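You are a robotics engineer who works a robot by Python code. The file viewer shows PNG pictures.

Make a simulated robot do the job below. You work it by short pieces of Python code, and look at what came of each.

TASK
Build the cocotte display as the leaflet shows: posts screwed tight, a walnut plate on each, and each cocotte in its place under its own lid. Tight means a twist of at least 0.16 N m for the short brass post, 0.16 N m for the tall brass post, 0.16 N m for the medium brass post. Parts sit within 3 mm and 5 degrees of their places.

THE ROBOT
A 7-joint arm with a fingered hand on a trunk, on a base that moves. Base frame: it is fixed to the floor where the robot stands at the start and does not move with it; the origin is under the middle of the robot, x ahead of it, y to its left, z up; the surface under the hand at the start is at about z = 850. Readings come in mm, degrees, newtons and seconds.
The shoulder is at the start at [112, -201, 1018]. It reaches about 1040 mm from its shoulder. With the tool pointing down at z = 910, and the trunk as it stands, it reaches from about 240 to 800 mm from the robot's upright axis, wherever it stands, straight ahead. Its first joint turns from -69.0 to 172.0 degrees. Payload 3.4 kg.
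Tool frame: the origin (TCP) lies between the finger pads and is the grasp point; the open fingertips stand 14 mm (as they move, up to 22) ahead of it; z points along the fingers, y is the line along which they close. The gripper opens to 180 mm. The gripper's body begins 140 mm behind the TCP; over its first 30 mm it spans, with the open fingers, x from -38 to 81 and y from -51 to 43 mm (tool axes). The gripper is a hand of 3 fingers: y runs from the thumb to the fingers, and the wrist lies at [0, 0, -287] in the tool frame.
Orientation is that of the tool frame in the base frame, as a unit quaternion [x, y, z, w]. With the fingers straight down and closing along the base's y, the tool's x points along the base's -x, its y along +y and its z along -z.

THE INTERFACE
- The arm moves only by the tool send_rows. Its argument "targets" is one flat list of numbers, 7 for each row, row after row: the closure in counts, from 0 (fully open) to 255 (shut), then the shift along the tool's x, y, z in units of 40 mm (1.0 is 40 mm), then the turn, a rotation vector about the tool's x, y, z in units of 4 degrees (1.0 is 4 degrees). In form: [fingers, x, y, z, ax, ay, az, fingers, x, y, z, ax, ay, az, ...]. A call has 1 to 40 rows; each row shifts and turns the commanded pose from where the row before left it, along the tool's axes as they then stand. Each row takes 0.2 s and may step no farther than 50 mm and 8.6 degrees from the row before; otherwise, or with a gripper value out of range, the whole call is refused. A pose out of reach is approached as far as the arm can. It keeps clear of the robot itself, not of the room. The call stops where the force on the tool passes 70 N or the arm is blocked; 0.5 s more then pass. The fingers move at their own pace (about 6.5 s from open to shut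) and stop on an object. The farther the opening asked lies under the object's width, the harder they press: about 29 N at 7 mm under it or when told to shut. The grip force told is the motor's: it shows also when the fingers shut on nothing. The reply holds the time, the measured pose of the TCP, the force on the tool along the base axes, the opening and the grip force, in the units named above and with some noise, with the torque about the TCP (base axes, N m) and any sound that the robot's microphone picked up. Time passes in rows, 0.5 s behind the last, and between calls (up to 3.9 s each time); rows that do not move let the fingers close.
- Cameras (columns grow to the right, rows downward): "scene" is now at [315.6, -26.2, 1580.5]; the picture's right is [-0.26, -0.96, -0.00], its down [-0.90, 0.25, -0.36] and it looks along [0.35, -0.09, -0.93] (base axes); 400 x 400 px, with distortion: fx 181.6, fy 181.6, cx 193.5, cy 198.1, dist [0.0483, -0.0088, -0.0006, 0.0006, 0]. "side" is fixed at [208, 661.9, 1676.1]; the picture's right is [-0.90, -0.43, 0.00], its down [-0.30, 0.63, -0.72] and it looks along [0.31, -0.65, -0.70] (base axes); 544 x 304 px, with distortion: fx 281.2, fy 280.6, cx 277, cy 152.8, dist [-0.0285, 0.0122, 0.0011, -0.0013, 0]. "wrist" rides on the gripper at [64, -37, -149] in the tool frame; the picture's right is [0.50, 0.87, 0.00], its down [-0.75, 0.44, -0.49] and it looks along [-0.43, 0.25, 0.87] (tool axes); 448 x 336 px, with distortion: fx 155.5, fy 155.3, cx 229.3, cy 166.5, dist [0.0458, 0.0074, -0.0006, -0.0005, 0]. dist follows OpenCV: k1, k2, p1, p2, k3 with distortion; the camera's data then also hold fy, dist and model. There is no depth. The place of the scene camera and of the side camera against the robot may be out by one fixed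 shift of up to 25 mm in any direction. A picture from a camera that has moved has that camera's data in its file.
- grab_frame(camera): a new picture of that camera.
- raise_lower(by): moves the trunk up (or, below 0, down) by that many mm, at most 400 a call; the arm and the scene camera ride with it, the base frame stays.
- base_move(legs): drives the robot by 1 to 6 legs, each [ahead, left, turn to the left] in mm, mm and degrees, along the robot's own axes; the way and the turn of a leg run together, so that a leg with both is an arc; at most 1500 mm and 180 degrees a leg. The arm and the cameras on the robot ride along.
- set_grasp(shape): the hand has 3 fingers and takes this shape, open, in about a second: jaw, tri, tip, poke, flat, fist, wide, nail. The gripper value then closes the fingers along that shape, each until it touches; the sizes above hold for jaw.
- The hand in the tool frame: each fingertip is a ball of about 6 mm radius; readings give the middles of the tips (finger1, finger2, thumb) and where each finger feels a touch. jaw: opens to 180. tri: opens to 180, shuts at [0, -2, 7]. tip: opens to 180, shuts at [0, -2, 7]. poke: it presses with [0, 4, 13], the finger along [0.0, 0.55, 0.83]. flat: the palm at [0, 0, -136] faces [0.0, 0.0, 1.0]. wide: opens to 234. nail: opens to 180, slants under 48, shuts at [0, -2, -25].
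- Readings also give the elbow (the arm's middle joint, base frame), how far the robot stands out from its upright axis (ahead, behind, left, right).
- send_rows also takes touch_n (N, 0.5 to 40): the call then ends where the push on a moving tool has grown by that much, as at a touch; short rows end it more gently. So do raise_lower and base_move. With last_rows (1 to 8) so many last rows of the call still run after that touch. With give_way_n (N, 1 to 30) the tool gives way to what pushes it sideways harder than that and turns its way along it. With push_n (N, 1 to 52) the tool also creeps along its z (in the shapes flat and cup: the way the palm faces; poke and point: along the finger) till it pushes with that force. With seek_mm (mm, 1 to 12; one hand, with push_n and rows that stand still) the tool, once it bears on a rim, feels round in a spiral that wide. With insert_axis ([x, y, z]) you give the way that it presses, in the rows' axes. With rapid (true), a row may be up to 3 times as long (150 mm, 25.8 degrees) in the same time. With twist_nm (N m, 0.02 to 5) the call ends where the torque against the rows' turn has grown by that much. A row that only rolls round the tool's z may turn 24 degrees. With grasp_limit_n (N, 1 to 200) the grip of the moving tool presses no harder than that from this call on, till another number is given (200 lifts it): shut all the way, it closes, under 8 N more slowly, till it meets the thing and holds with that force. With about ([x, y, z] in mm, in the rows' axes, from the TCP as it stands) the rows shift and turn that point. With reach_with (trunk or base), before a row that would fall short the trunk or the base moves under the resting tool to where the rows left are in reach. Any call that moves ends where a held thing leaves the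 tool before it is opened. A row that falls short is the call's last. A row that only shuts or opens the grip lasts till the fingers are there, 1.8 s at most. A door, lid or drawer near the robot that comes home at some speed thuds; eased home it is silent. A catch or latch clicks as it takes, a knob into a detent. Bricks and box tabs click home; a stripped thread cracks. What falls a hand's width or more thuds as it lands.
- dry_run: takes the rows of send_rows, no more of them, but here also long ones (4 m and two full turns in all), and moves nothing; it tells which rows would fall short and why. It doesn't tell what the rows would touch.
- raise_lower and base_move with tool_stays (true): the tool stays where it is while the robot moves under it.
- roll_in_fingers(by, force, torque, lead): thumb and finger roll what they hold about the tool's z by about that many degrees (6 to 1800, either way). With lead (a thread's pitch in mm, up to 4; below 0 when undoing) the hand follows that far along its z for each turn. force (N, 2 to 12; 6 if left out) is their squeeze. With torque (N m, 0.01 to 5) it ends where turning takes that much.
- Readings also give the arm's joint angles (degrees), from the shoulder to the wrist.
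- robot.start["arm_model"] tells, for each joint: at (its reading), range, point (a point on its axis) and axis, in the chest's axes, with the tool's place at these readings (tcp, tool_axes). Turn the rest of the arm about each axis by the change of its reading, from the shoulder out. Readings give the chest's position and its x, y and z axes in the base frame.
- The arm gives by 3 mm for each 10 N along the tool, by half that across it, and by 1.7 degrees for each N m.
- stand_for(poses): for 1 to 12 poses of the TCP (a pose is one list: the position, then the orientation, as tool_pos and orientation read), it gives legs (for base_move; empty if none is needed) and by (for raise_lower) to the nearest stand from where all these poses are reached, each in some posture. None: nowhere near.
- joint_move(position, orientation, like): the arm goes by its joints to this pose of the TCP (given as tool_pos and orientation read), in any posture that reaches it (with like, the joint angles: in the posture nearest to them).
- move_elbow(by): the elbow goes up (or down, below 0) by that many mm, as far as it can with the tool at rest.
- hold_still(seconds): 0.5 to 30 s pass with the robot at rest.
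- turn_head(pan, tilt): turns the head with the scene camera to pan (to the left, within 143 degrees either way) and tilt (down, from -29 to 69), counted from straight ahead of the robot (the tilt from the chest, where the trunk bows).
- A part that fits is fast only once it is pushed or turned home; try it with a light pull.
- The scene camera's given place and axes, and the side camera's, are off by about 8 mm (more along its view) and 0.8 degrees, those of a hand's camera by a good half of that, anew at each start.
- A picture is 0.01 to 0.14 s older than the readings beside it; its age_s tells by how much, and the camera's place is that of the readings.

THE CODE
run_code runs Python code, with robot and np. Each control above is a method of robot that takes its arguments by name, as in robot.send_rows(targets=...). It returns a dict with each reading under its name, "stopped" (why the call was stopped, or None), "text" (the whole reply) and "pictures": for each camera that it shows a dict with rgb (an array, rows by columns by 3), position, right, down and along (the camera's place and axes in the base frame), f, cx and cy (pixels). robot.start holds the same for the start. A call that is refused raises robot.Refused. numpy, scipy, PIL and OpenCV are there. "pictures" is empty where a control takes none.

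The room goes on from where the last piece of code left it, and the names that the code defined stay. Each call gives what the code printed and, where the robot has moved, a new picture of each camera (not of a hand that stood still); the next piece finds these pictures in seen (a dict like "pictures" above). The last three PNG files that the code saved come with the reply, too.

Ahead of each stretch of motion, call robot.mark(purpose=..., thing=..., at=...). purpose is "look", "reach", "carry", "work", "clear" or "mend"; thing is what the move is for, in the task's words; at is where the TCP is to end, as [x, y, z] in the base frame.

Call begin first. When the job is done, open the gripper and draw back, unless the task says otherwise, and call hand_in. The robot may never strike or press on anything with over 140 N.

Request:
begin()

```text
The code runs in /workdir/runs/start0.
clock: 0.0
tool_pos: [393.3, -381.8, 1165.0]
orientation: [0.001, 1.0, 0.0, 0.0]
force: [0.6, 0.0, 0.8]
ft_torque: [-0.03, -0.05, -0.04]
finger_gap: 180.0
grasp_force: 0.1
shape: jaw
fingertips: [[83.8, 48.4, 7.1], [-83.3, 48.4, 7.0], [-0.2, -95.8, 6.6]]
joint angles: [32.4, 139.8, 6.6, 88.8, -39.2, 109.6, 94.5]
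elbow: [70.2, -444.1, 1312.1]
trunk travel left (down, up): [-130.0, 413.0]
robot x, y, heading: [1.6, 0.7, 0.0]
stands out: [487.0, 256.0, 238.0, 531.0]
chest position: [94.5, -5.2, 1023.1]
chest axes: [[0.9503, 0.0016, -0.3113], [0.0, 1.0, 0.0051], [0.3113, -0.0048, 0.9503]]
head pan, tilt: [-15.3, 68.8]
at 0 s; pictures: scene, wrist, side
```

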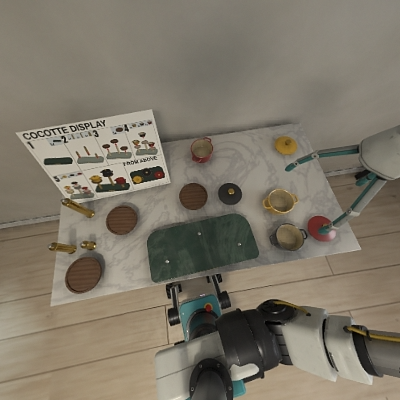

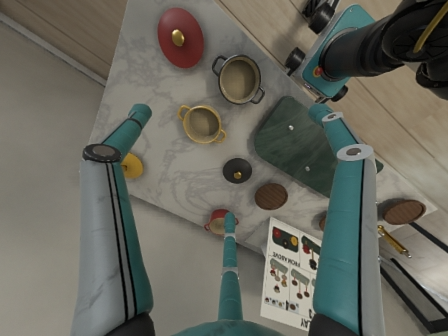

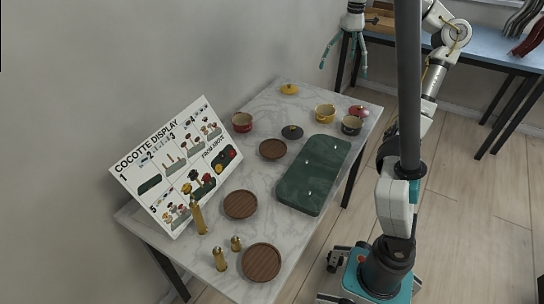

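```python
from PIL import Image
import cv2, json
print(robot.start.keys())
print(robot.start['text'])
print(robot.start['arm_model'])
for k,p in robot.start['pictures'].items():
    print(k,{a:b for a,b in p.items() if a!='rgb'})
def up(p,name,box=None,s=4):
    im=Image.fromarray(p['rgb'] if isinstance(p,dict) else p)
    if box: im=im.crop(box)
    im=im.resize((int(im.width*s),int(im.height*s)),Image.BICUBIC); im.save(name)
P=robot.start['pictures']
up(P['scene'],'a.png',(0,90,400,320),4)
up(P['scene'],'b.png',(10,100,180,210),8)
up(P['side'],'c.png',(90,60,400,300),5)
```

```text
dict_keys(['stopped', 'text', 'clock', 'tool_pos', 'orientation', 'force', 'ft_torque', 'finger_gap', 'grasp_force', 'shape', 'fingertips', 'joint angles', 'elbow', 'trunk travel left (down, up)', 'robot x, y, heading', 'stands out', 'chest position', 'chest axes', 'head pan, tilt', 'pictures', 'arm_model'])
clock: 0.0
tool_pos: [393.3, -381.8, 1165.0]
orientation: [0.001, 1.0, 0.0, 0.0]
force: [0.6, 0.0, 0.8]
ft_torque: [-0.03, -0.05, -0.04]
finger_gap: 180.0
grasp_force: 0.1
shape: jaw
fingertips: [[83.8, 48.4, 7.1], [-83.3, 48.4, 7.0], [-0.2, -95.8, 6.6]]
joint angles: [32.4, 139.8, 6.6, 88.8, -39.2, 109.6, 94.5]
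elbow: [70.2, -444.1, 1312.1]
trunk travel left (down, up): [-130.0, 413.0]
robot x, y, heading: [1.6, 0.7, 0.0]
stands out: [487.0, 256.0, 238.0, 531.0]
chest position: [94.5, -5.2, 1023.1]
chest axes: [[0.9503, 0.0016, -0.3113], [0.0, 1.0, 0.0051], [0.3113, -0.0048, 0.9503]]
head pan, tilt: [-15.3, 68.8]
{'at': [32.44, 139.77, 6.65, 88.75, -39.25, 109.56, 94.52], 'range': [[-66.0, 170.0], [-23.0, 147.0], [-147.0, 147.0], [2.0, 144.0], [-164.0, 164.0], [-115.0, 115.0], [-172.0, 172.0]], 'point': [[16.5, -120.9, 0.5], [16.4, -195.8, 0.8], [-31.2, -269.9, 75.4], [-116.8, -440.0, 268.7], [-41.1, -452.0, 358.5], [144.4, -367.5, 504.1], [161.6, -368.0, 451.9]], 'axis': [[-0.0016, -1.0, 0.0048], [-0.8423, -0.0013, -0.5391], [-0.4126, -0.6421, 0.6461], [-0.4421, 0.7613, 0.4743], [0.7873, 0.076, 0.6119], [-0.0704, 0.997, -0.0332], [0.3136, -0.0094, -0.9495]], 'slides': [False, False, False, False, False, False, False], 'tcp': [234.5, -370.2, 231.4], 'tool_axes': [[-0.9495, 0.0014, -0.3137], [0.0043, 1.0, -0.0085], [0.3136, -0.0094, -0.9495]]}
scene {'position': array([ 315.6,  -26.2, 1580.5]), 'right': array([-0.264 , -0.9645, -0.0041]), 'down': array([-0.9001,  0.2479, -0.3583]), 'along': array([ 0.3466, -0.0909, -0.9336]), 'f': 181.6, 'cx': 193.5, 'cy': 198.1, 'fy': 181.6, 'dist': array([ 0.0483, -0.0088, -0.0006,  0.0006,  0.    ]), 'model': 'radial', 'age_s': 0.119}
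wrist {'position': array([ 330.2, -419.1, 1313.4]), 'right': array([-4.992e-01,  8.665e-01, -7.000e-04]), 'down': array([0.754 , 0.4348, 0.4924]), 'along': array([ 0.427 ,  0.2454, -0.8703]), 'f': 155.5, 'cx': 229.3, 'cy': 166.5, 'fy': 155.3, 'dist': array([ 0.0458,  0.0074, -0.0006, -0.0005,  0.    ]), 'model': 'radial', 'age_s': 0.114}
side {'position': array([ 208. ,  661.9, 1676.1]), 'right': array([-0.9032, -0.4292,  0.    ]), 'down': array([-0.2999,  0.6311, -0.7154]), 'along': array([ 0.3071, -0.6461, -0.6988]), 'f': 281.2, 'cx': 277.0, 'cy': 152.8, 'fy': 280.6, 'dist': array([-0.0285,  0.0122,  0.0011, -0.0013,  0.    ]), 'model': 'radial', 'age_s': 0.126}
at 0 s; pictures: a.png, b.png, c.png
```

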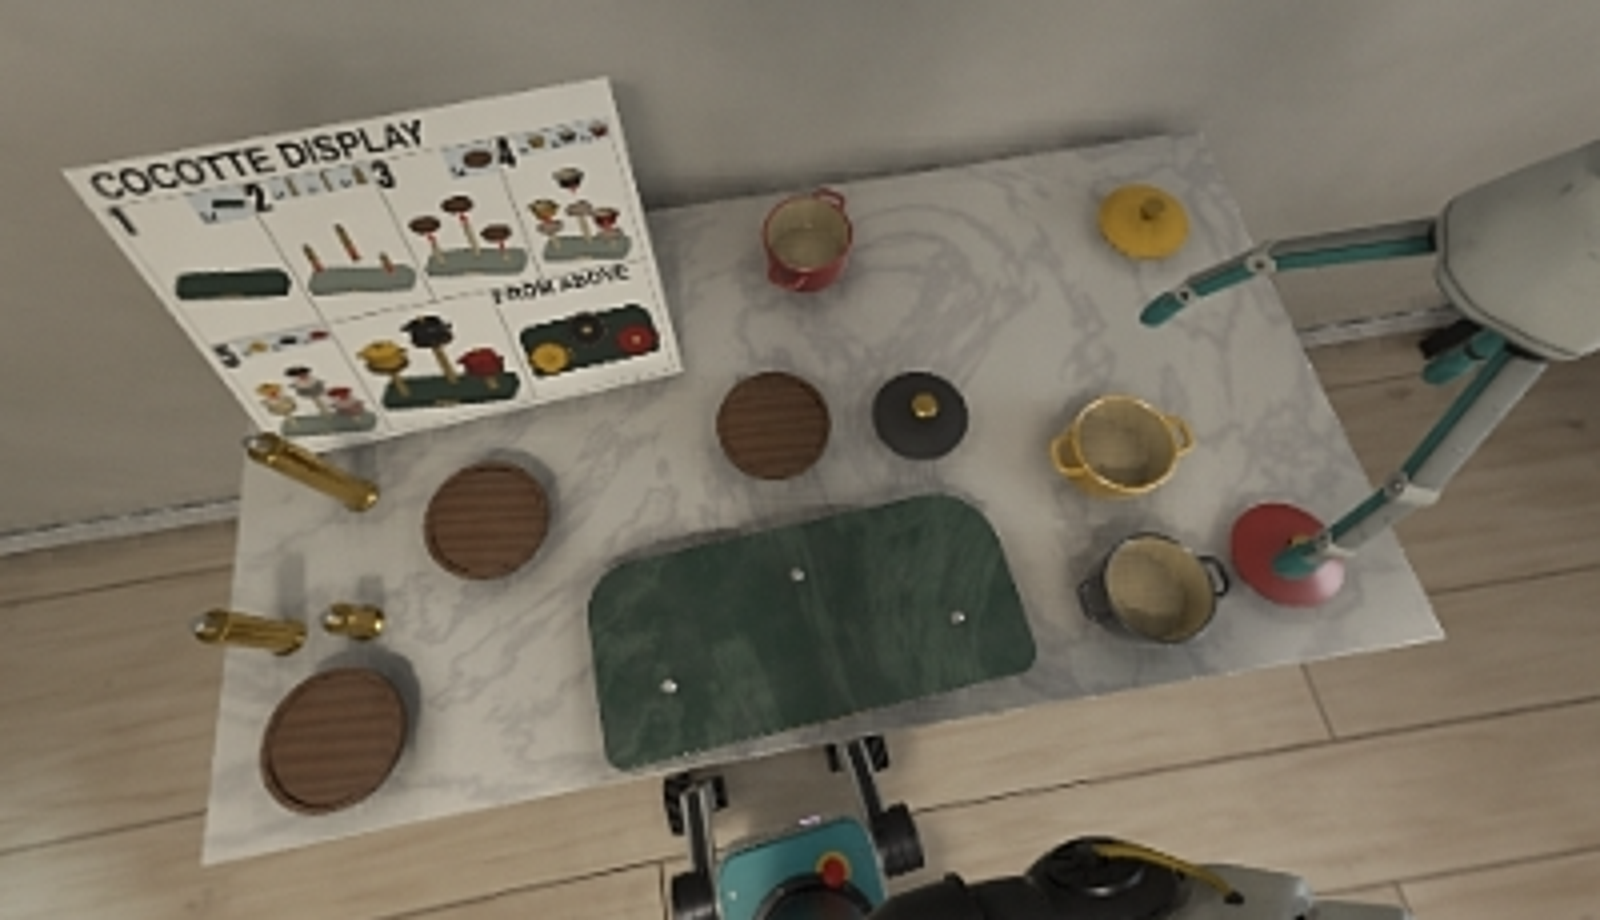

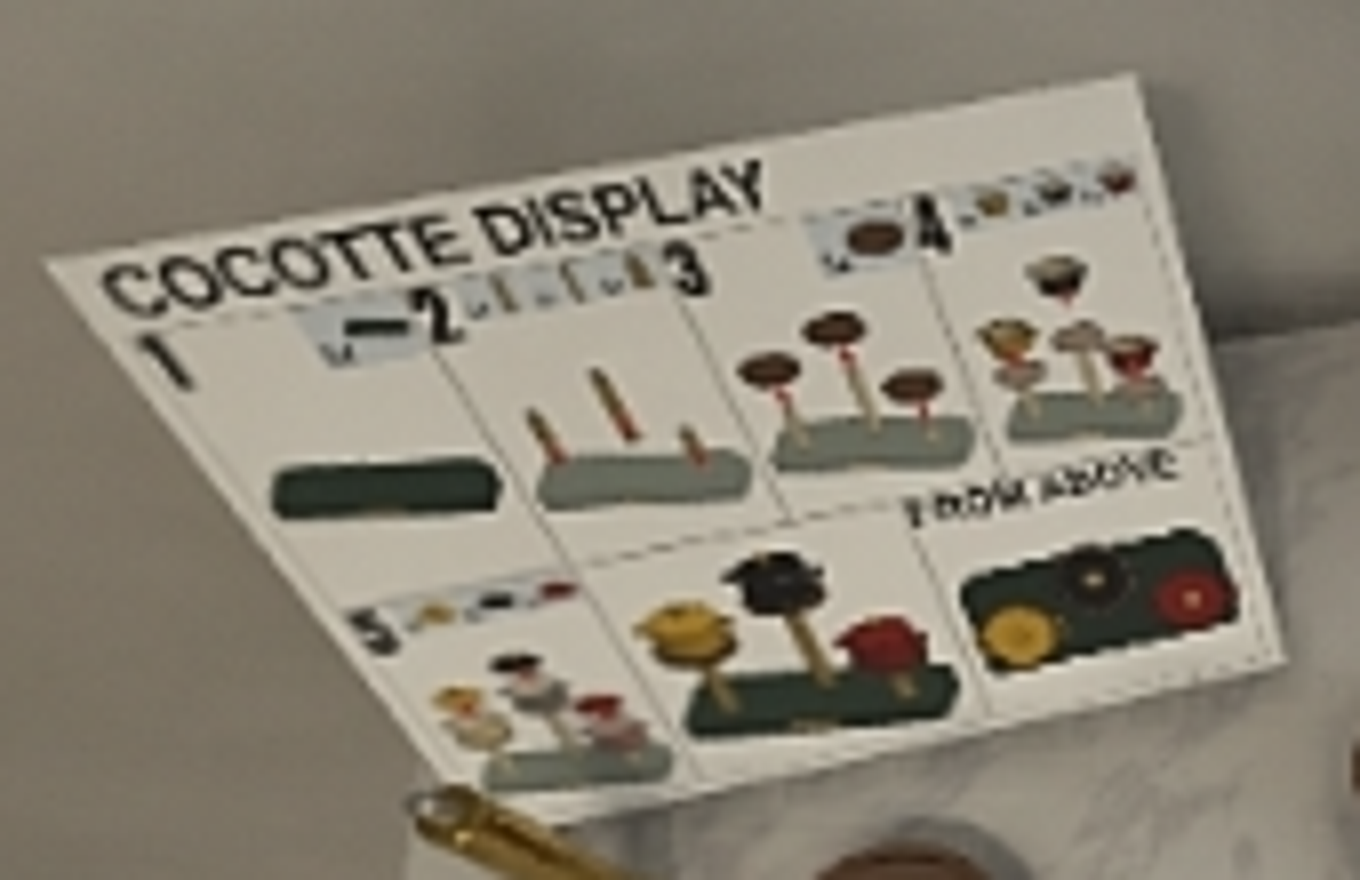

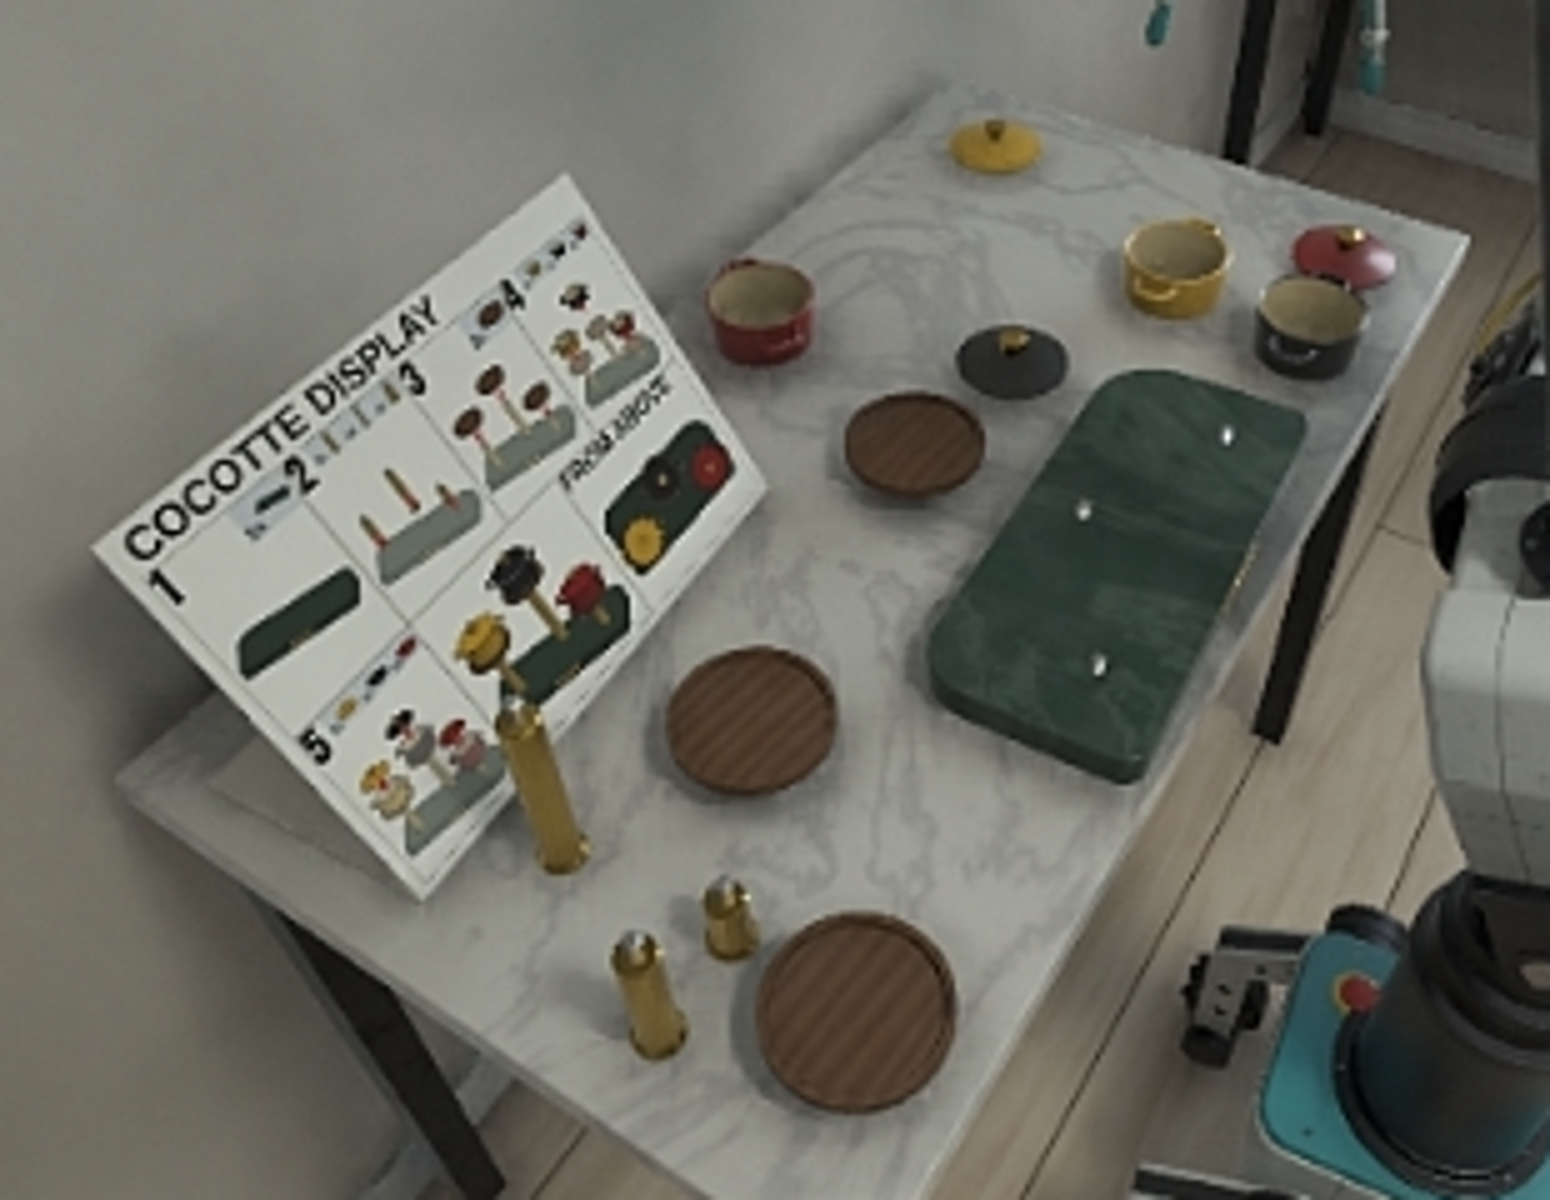

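```python
from scipy.spatial.transform import Rotation as Rot
from scipy.optimize import least_squares
import time, pickle
def avg(cam,n=8):
    ps=[robot.grab_frame(camera=cam) for i in range(n)]
    p=dict(ps[-1]['pictures'][cam])
    st=np.array([q['pictures'][cam]['rgb'] for q in ps]).astype(float)
    p['rgbf']=st.mean(0); p['rgb']=np.clip(st.mean(0)+.5,0,255).astype(np.uint8); p['std']=st.std(0).mean()
    for k in ['position','right','down','along']:
        p[k]=np.mean([q['pictures'][cam][k] for q in ps],0)
    p['reply']={k:v for k,v in ps[-1].items() if k!='pictures'}
    return p
def camR(p):
    M=np.array([p['right'],p['down'],p['along']]); U,S,Vt=np.linalg.svd(M); return U@Vt
def camK(p): return np.array([[p['f'],0,p['cx']],[0,p['fy'],p['cy']],[0,0,1.]])
def proj(p,X):
    X=np.atleast_2d(np.array(X,float)); c=(X-p['position'])@camR(p).T
    x=c[:,0]/c[:,2]; y=c[:,1]/c[:,2]; k1,k2,p1,p2,k3=p['dist']; r2=x*x+y*y
    d=1+k1*r2+k2*r2*r2+k3*r2**3
    xd=x*d+2*p1*x*y+p2*(r2+2*x*x); yd=y*d+p1*(r2+2*y*y)+2*p2*x*y
    return np.c_[xd*p['f']+p['cx'],yd*p['fy']+p['cy']]
def ray(p,uv):
    uv=np.atleast_2d(np.array(uv,float))
    n=cv2.undistortPointsIter(uv.reshape(-1,1,2),camK(p),np.array(p['dist']),None,None,(3,100,1e-9)).reshape(-1,2)
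    d=np.c_[n,np.ones(len(n))]@camR(p); return d/np.linalg.norm(d,axis=1)[:,None]
def onz(p,uv,z):
    d=ray(p,uv); t=(z-p['position'][2])/d[:,2]; return p['position']+d*t[:,None]
def tri(obs):
    A=np.zeros((3,3));b=np.zeros(3)
    for p,uv in obs:
        d=ray(p,uv)[0];M=np.eye(3)-np.outer(d,d);A+=M;b+=M@p['position']
    X=np.linalg.solve(A,b)
    return X,[np.round(proj(p,X)[0]-uv,1) for p,uv in obs]
np.set_printoptions(precision=2,suppress=True,linewidth=160)
t=time.time()
S0=avg('scene',12);D0=avg('side',12);W0=avg('wrist',12)
print(time.time()-t,S0['std'],D0['std'],W0['std'],W0['reply'])
up(W0,'a.png',None,3.5)
up(W0,'b.png',(250,205,335,336),10)
up(D0,'c.png',(100,90,250,245),9)
```

```text
12.029876470565796 0.734807349051635 0.7412253922534875 4.5290653481040515 {'stopped': None, 'text': 'taken', 'taken': ''}
at 0 s; pictures: a.png, b.png, c.png
```

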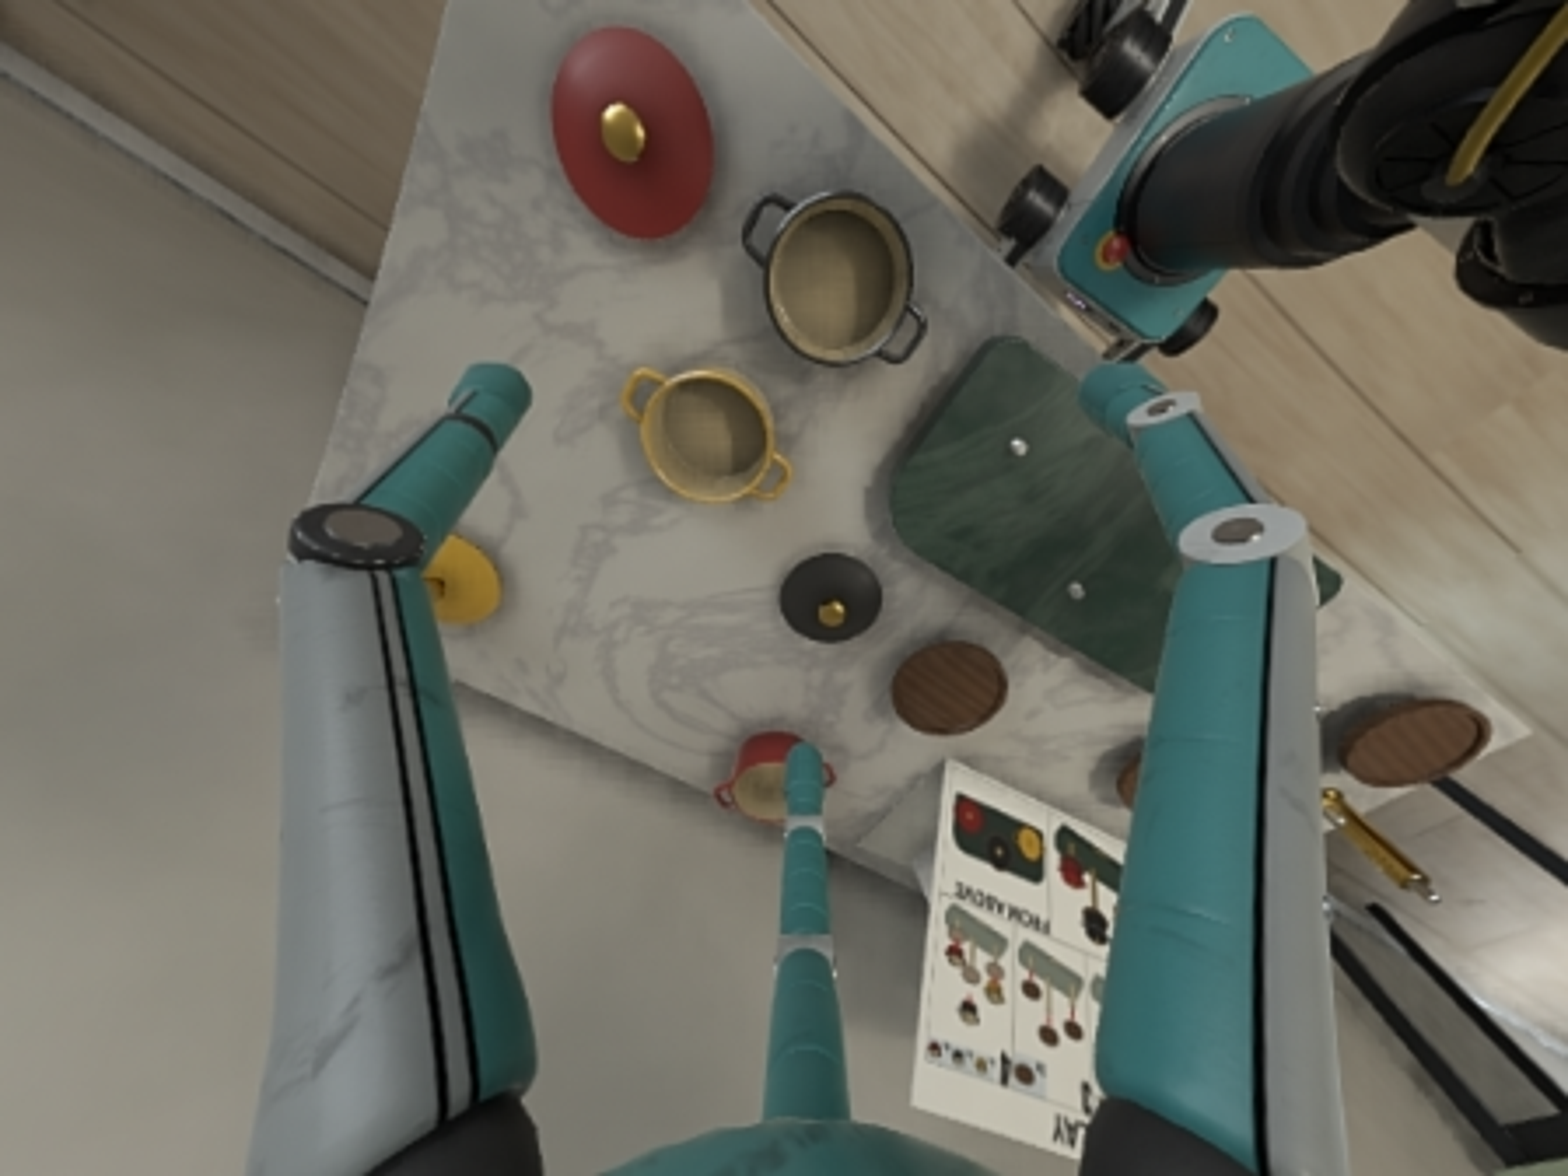

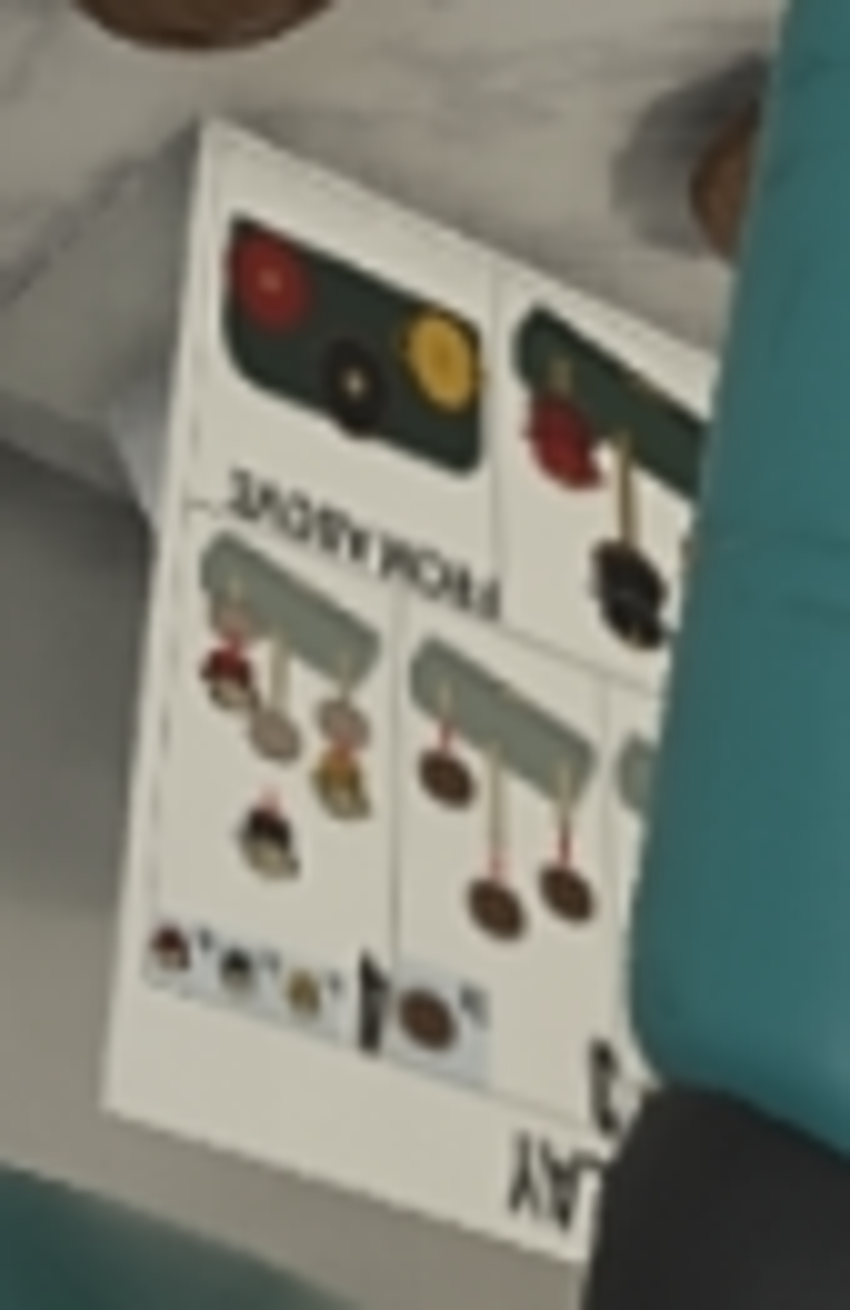

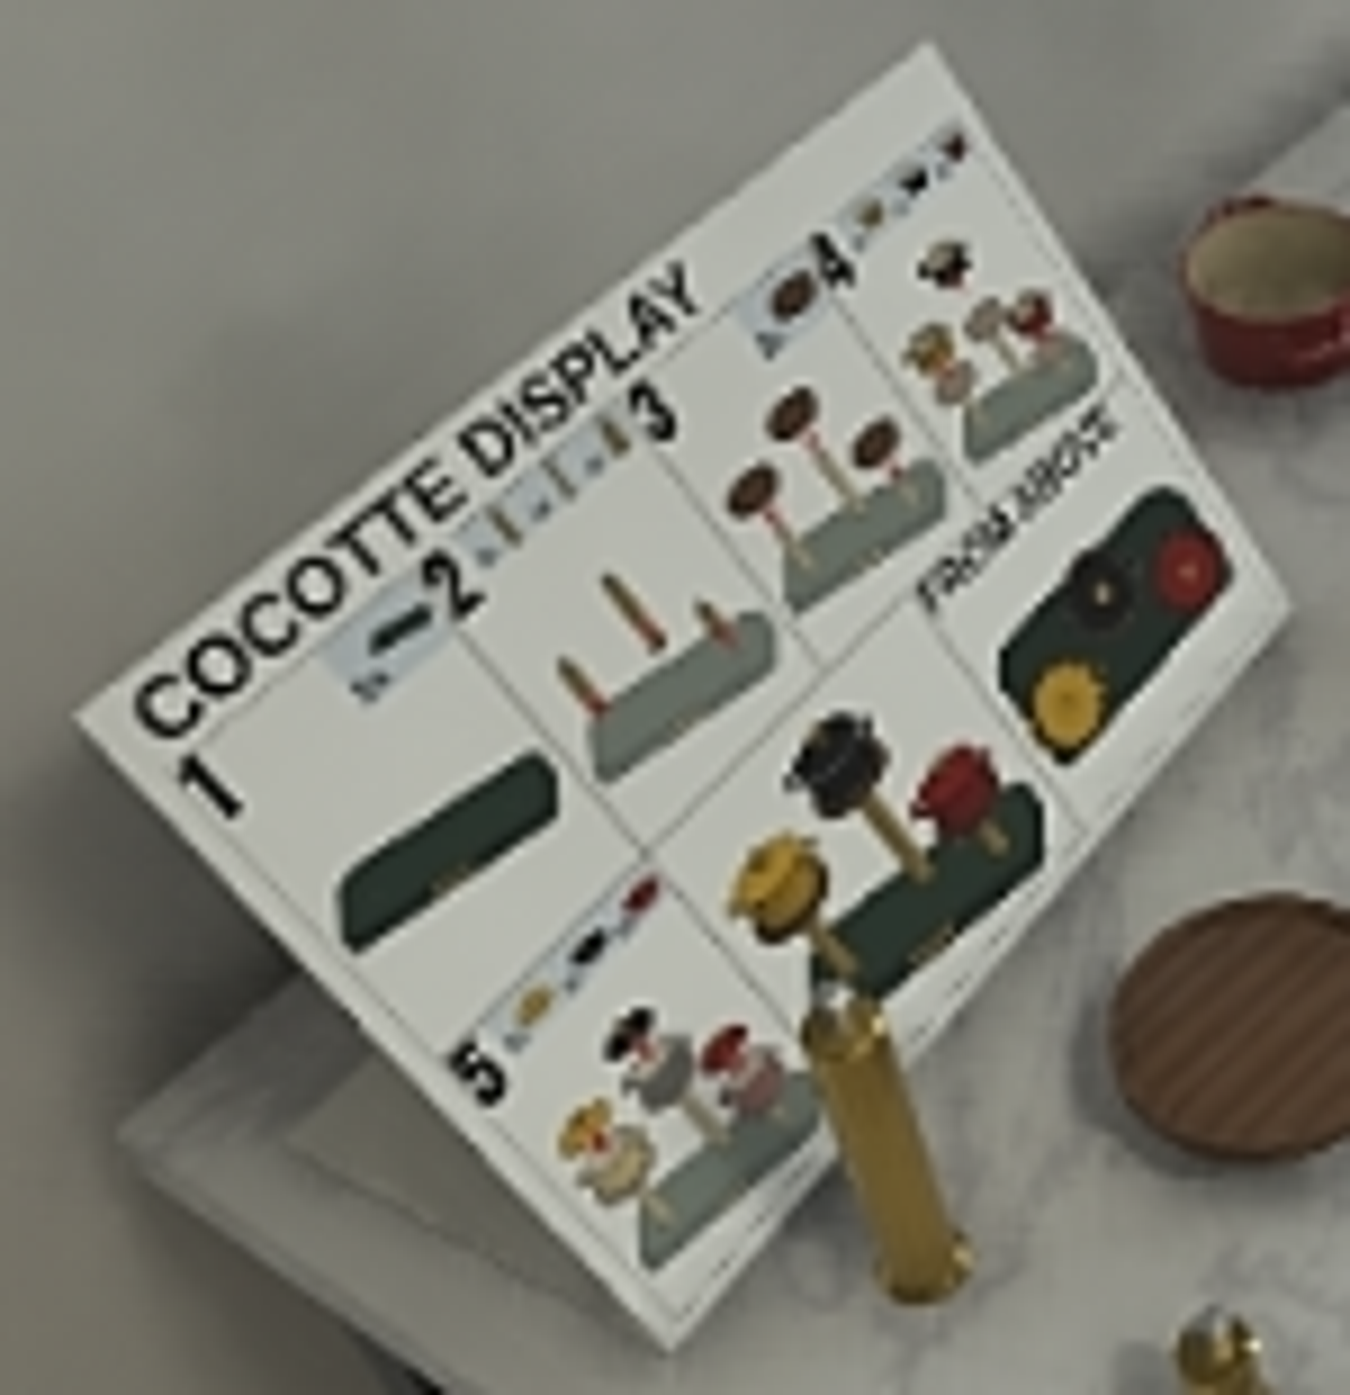

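```python
sc=lambda x,y:np.array([x/4-.5,y/4+89.5]); sd=lambda x,y:np.array([x/5+89.5,y/5+59.5]); wr=lambda x,y:np.array([x/3.5-.5,y/3.5-.5])
F={'tFL':[('S',sc(203,864)),('W',wr(1530,732))],
'tFR':[('S',sc(1445,637)),('D',sd(1469,237))],
'tBR':[('S',sc(1203,131)),('D',sd(950,85))],
'studL':[('S',sc(669,686)),('D',sd(1099,663))],
'studC':[('S',sc(797,574)),('D',sd(1084,509)),('W',wr(1077,590))],
'studR':[('S',sc(958,617)),('D',sd(1227,434)),('W',wr(1019,446))],
'tall':[('S',sc(252,443)),('D',sd(512,700)),('W',wr(1434,897))],
'med':[('S',sc(203,626)),('D',sd(632,938))],
'short':[('S',sc(334,617)),('D',sd(726,883))],
'kB':[('S',sc(925,405)),('D',sd(1014,337)),('W',wr(831,613))],
'kY':[('S',sc(1152,208)),('D',sd(995,127))],
'kR':[('D',sd(1353,236)),('W',wr(623,132))],
'lTL':[('S',sc(64,170)),('D',sd(91,547))],
'lTR':[('S',sc(608,76)),('D',sd(566,173)),('W',wr(911,1105))],
'lBR':[('S',sc(683,372)),('D',sd(768,487)),('W',wr(947,760))],
'pl1':[('S',sc(773,425)),('D',sd(915,443)),('W',wr(949,687))],
'pl2':[('S',sc(487,521)),('D',sd(751,718))],
'pl3':[('S',sc(334,740)),('D',sd(857,1008)),('W',wr(1415,743))],
'cY':[('S',sc(1124,444)),('D',sd(1177,251)),('W',wr(707,435))],
'cB':[('S',sc(1160,587)),('D',sd(1313,307)),('W',wr(839,277))],
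'cR':[('S',sc(807,233)),('D',sd(760,293))],
}
C={'S':S0,'D':D0,'W':W0}
for k,o in F.items():
    X,r=tri([(C[c],uv) for c,uv in o]); print(k,X,r)
def adj(p,d):
    q=dict(p); R=Rot.from_rotvec(np.radians(d[3:6])).as_matrix()
    q['position']=p['position']+d[:3]
    for k in ['right','down','along']: q[k]=R@p[k]
    return q
keys=list(F)
X0=np.array([tri([(C[c],uv) for c,uv in F[k]])[0] for k in keys])
def res(x):
    sh=x[18:21]
    Cc={'S':adj(S0,np.r_[x[0:3]+sh,x[3:6]]),'D':adj(D0,np.r_[x[6:9]+sh,x[9:12]]),'W':adj(W0,x[12:18])}
    X=x[21:].reshape(-1,3);r=[]
    for k,Xi in zip(keys,X):
        for c,uv in F[k]: r+=list((proj(Cc[c],Xi)[0]-uv)/.5)
        if k[0]=='t' and k!='tall': r.append((Xi[2]-850)/3)
    r+=list(x[0:3]/8)+list(x[3:6]/.6)+list(x[6:9]/8)+list(x[9:12]/.6)+list(x[12:15]/3)+list(x[15:18]/.35)+list(sh/12)
    return np.array(r)
sol=least_squares(res,np.r_[np.zeros(21),X0.ravel()],loss='soft_l1')
x=sol.x;print(x[:21].reshape(-1,3),sol.cost)
for k,Xi in zip(keys,x[21:].reshape(-1,3)): print(k,Xi)
dS=np.r_[x[0:3]+x[18:21],x[3:6]];dD=np.r_[x[6:9]+x[18:21],x[9:12]]
Sa=adj(S0,dS);Da=adj(D0,dD);Wa=adj(W0,x[12:18])
```

```text
tFL [334.99 491.8  832.51] [array([0. , 0.8]), array([-0.7,  0.4])]
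tFR [ 224.11 -658.23  837.56] [array([-0.7, -0.6]), array([ 0.5, -0. ])]
tBR [ 864.99 -755.79  807.84] [array([0. , 0.1]), array([-0.1, -0.1])]
studL [365.97  62.98 887.87] [array([-0.1, -0.3]), array([0.3, 0.1])]
studC [429.43 -77.43 880.84] [array([0.6, 0.5]), array([0.6, 0.6]), array([-0.7,  1.6])]
studR [ 353.03 -211.35  880.18] [array([0.4, 0.1]), array([0.8, 0.4]), array([-0.8,  1.7])]
tall [ 574.37  332.56 1023.94] [array([-1.5, 15.6]), array([16.9,  6.7]), array([-15.7,  24.7])]
med [509.78 404.67 965.01] [array([-0.3, -0.8]), array([0.9, 0.5])]
short [502.06 332.4  913.4 ] [array([-0.2, -0.5]), array([0.6, 0.3])]
kB [ 565.92 -256.34  874.64] [array([0.5, 0.3]), array([0.5, 0.7]), array([-0.6,  1.5])]
kY [ 734.26 -591.12  870.72] [array([0. , 0.1]), array([-0.1, -0.1])]
kR [ 327.23 -550.62  874.45] [array([0.6, 0.1]), array([-0.2,  1.7])]
lTL [ 841.67  397.07 1115.92] [array([-0. , -0.1]), array([0., 0.])]
lTR [ 835.96  -21.85 1110.07] [array([0.5, 0.8]), array([-0.2,  0.4]), array([-0.1,  1.5])]
lBR [685.77 -18.57 848.43] [array([0.4, 0.1]), array([0.2, 0.6]), array([-0.1,  0.8])]
pl1 [587.61 -97.59 868.75] [array([0.7, 0.6]), array([0.5, 1. ]), array([-0.6,  1.8])]
pl2 [565.1  203.9  879.99] [array([-0.2, -0.5]), array([0.5, 0.3])]
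pl3 [401.51 353.74 873.65] [array([1.2, 0. ]), array([1.5, 1.5]), array([-0.5,  2.1])]
cY [ 469.05 -430.02  886.18] [array([0.5, 0.2]), array([0.9, 0.8]), array([-0.8,  2.5])]
cB [ 328.75 -396.59  892.13] [array([0.6, 0.5]), array([1.1, 0.3]), array([-1.2,  3.6])]
cR [ 790.33 -189.14  901.22] [array([0. , 0.1]), array([-0.1, -0. ])]
[[ 1.28 -0.9   0.96]
 [-0.07 -0.12 -0.12]
 [-5.37 -2.42 -4.26]
 [-0.49 -0.45 -0.04]
 [ 0.45  0.46  1.57]
 [ 0.12  0.05 -0.11]
 [-8.99 -9.04 -7.43]] 130.28718162565153
tFL [332.8  464.38 850.18]
tFR [ 216.73 -654.24  850.21]
tBR [ 827.16 -723.6   848.43]
studL [357.56  50.71 890.11]
studC [422.05 -85.35 891.14]
studR [ 347.17 -216.12  890.84]
tall [ 620.01  316.63 1017.95]
med [500.6  389.11 963.86]
short [492.78 317.19 913.61]
kB [ 554.24 -260.83  888.04]
kY [ 713.56 -583.82  889.77]
kR [ 324.06 -546.15  887.41]
lTL [ 829.72  381.36 1114.2 ]
lTR [ 820.5   -33.25 1115.29]
lBR [672.92 -28.95 859.97]
pl1 [ 576.38 -106.12  880.32]
pl2 [554.94 189.53 882.28]
pl3 [395.38 339.07 881.31]
cY [ 458.77 -429.17  899.96]
cB [ 322.2  -396.95  903.38]
cR [ 774.22 -197.48  910.13]
at 0 s; pictures: none, as the robot has not moved
```

```python
F['med'].append(F['tall'].pop())
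X0=np.array([tri([(C[c],uv) for c,uv in F[k]])[0] for k in keys])
sol=least_squares(res,np.r_[np.zeros(21),X0.ravel()],loss='soft_l1')
x=sol.x;print(x[:21].reshape(-1,3),sol.cost)
L={}
for k,Xi in zip(keys,x[21:].reshape(-1,3)): print(k,Xi); L[k]=Xi
dS=np.r_[x[0:3]+x[18:21],x[3:6]];dD=np.r_[x[6:9]+x[18:21],x[9:12]]
Sa=adj(S0,dS);Da=adj(D0,dD);Wa=adj(W0,x[12:18])
def zoom(p,name,box,s=10,gam=1.0,pts=None,curves=None,ticks=10,gain=1.0):
    a=p.get('rgbf',p['rgb']).astype(np.float32)
    x0,y0,x1,y1=[int(v) for v in box]; x0=max(x0,0);y0=max(y0,0);x1=min(x1,a.shape[1]);y1=min(y1,a.shape[0])
    a=cv2.resize(a[y0:y1,x0:x1],None,fx=s,fy=s,interpolation=cv2.INTER_CUBIC)
    a=np.ascontiguousarray((255*np.clip(a*gain/255,0,1)**gam).astype(np.uint8))
    T=lambda uv:(np.atleast_2d(uv)-[x0,y0]+.5)*s-.5
    if ticks:
        for u in range((x0//ticks+1)*ticks,x1,ticks):
            X=int(T([u,0])[0,0]); cv2.line(a,(X,0),(X,8),(255,255,0),1); cv2.putText(a,str(u),(X-12,22),0,.42,(255,255,0),1)
        for v in range((y0//ticks+1)*ticks,y1,ticks):
            Y=int(T([0,v])[0,1]); cv2.line(a,(0,Y),(8,Y),(255,255,0),1); cv2.putText(a,str(v),(10,Y+4),0,.42,(255,255,0),1)
    if pts is not None:
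        for q in T(np.array(pts)): cv2.drawMarker(a,(int(round(q[0])),int(round(q[1]))),(255,0,255),cv2.MARKER_CROSS,8,1)
    for c in curves or []:
        cv2.polylines(a,[np.round(T(c)*16).astype(np.int32)],False,(0,255,255),1,cv2.LINE_AA,4)
    if name: Image.fromarray(a).save(name)
    return a
zoom(D0,'a.png',(180,180,295,290),12,.7)
zoom(S0,'b.png',(40,190,145,300),12,.7)
zoom(D0,'c.png',(225,75,380,170),10,.7)
```

```text
[[  1.62  -0.53   0.47]
 [  0.08   0.03  -0.15]
 [ -5.03  -3.65  -3.13]
 [ -0.34  -0.37  -0.08]
 [  0.38   0.55   1.86]
 [  0.07  -0.02  -0.07]
 [ -6.93 -12.53  -6.21]] 11.22274487200329
tFL [333.27 464.61 849.87]
tFR [ 217.05 -654.81  850.26]
tBR [ 825.64 -722.76  848.46]
studL [358.12  49.19 892.34]
studC [422.21 -86.66 892.81]
studR [ 347.54 -217.03  892.46]
tall [ 622.37  313.86 1019.33]
med [500.39 386.62 968.02]
short [493.24 314.92 916.31]
kB [ 553.98 -261.43  889.66]
kY [ 712.53 -583.42  890.38]
kR [ 324.6  -546.34  888.04]
lTL [ 829.9   378.12 1115.93]
lTR [ 819.04  -34.78 1116.76]
lBR [672.37 -30.26 861.88]
pl1 [ 576.09 -107.22  882.1 ]
pl2 [555.11 187.59 884.64]
pl3 [395.99 336.8  883.09]
cY [ 458.84 -429.33  901.34]
cB [ 322.61 -397.3   904.73]
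cR [ 773.45 -198.56  911.31]
at 0 s; pictures: a.png, b.png, c.png
```

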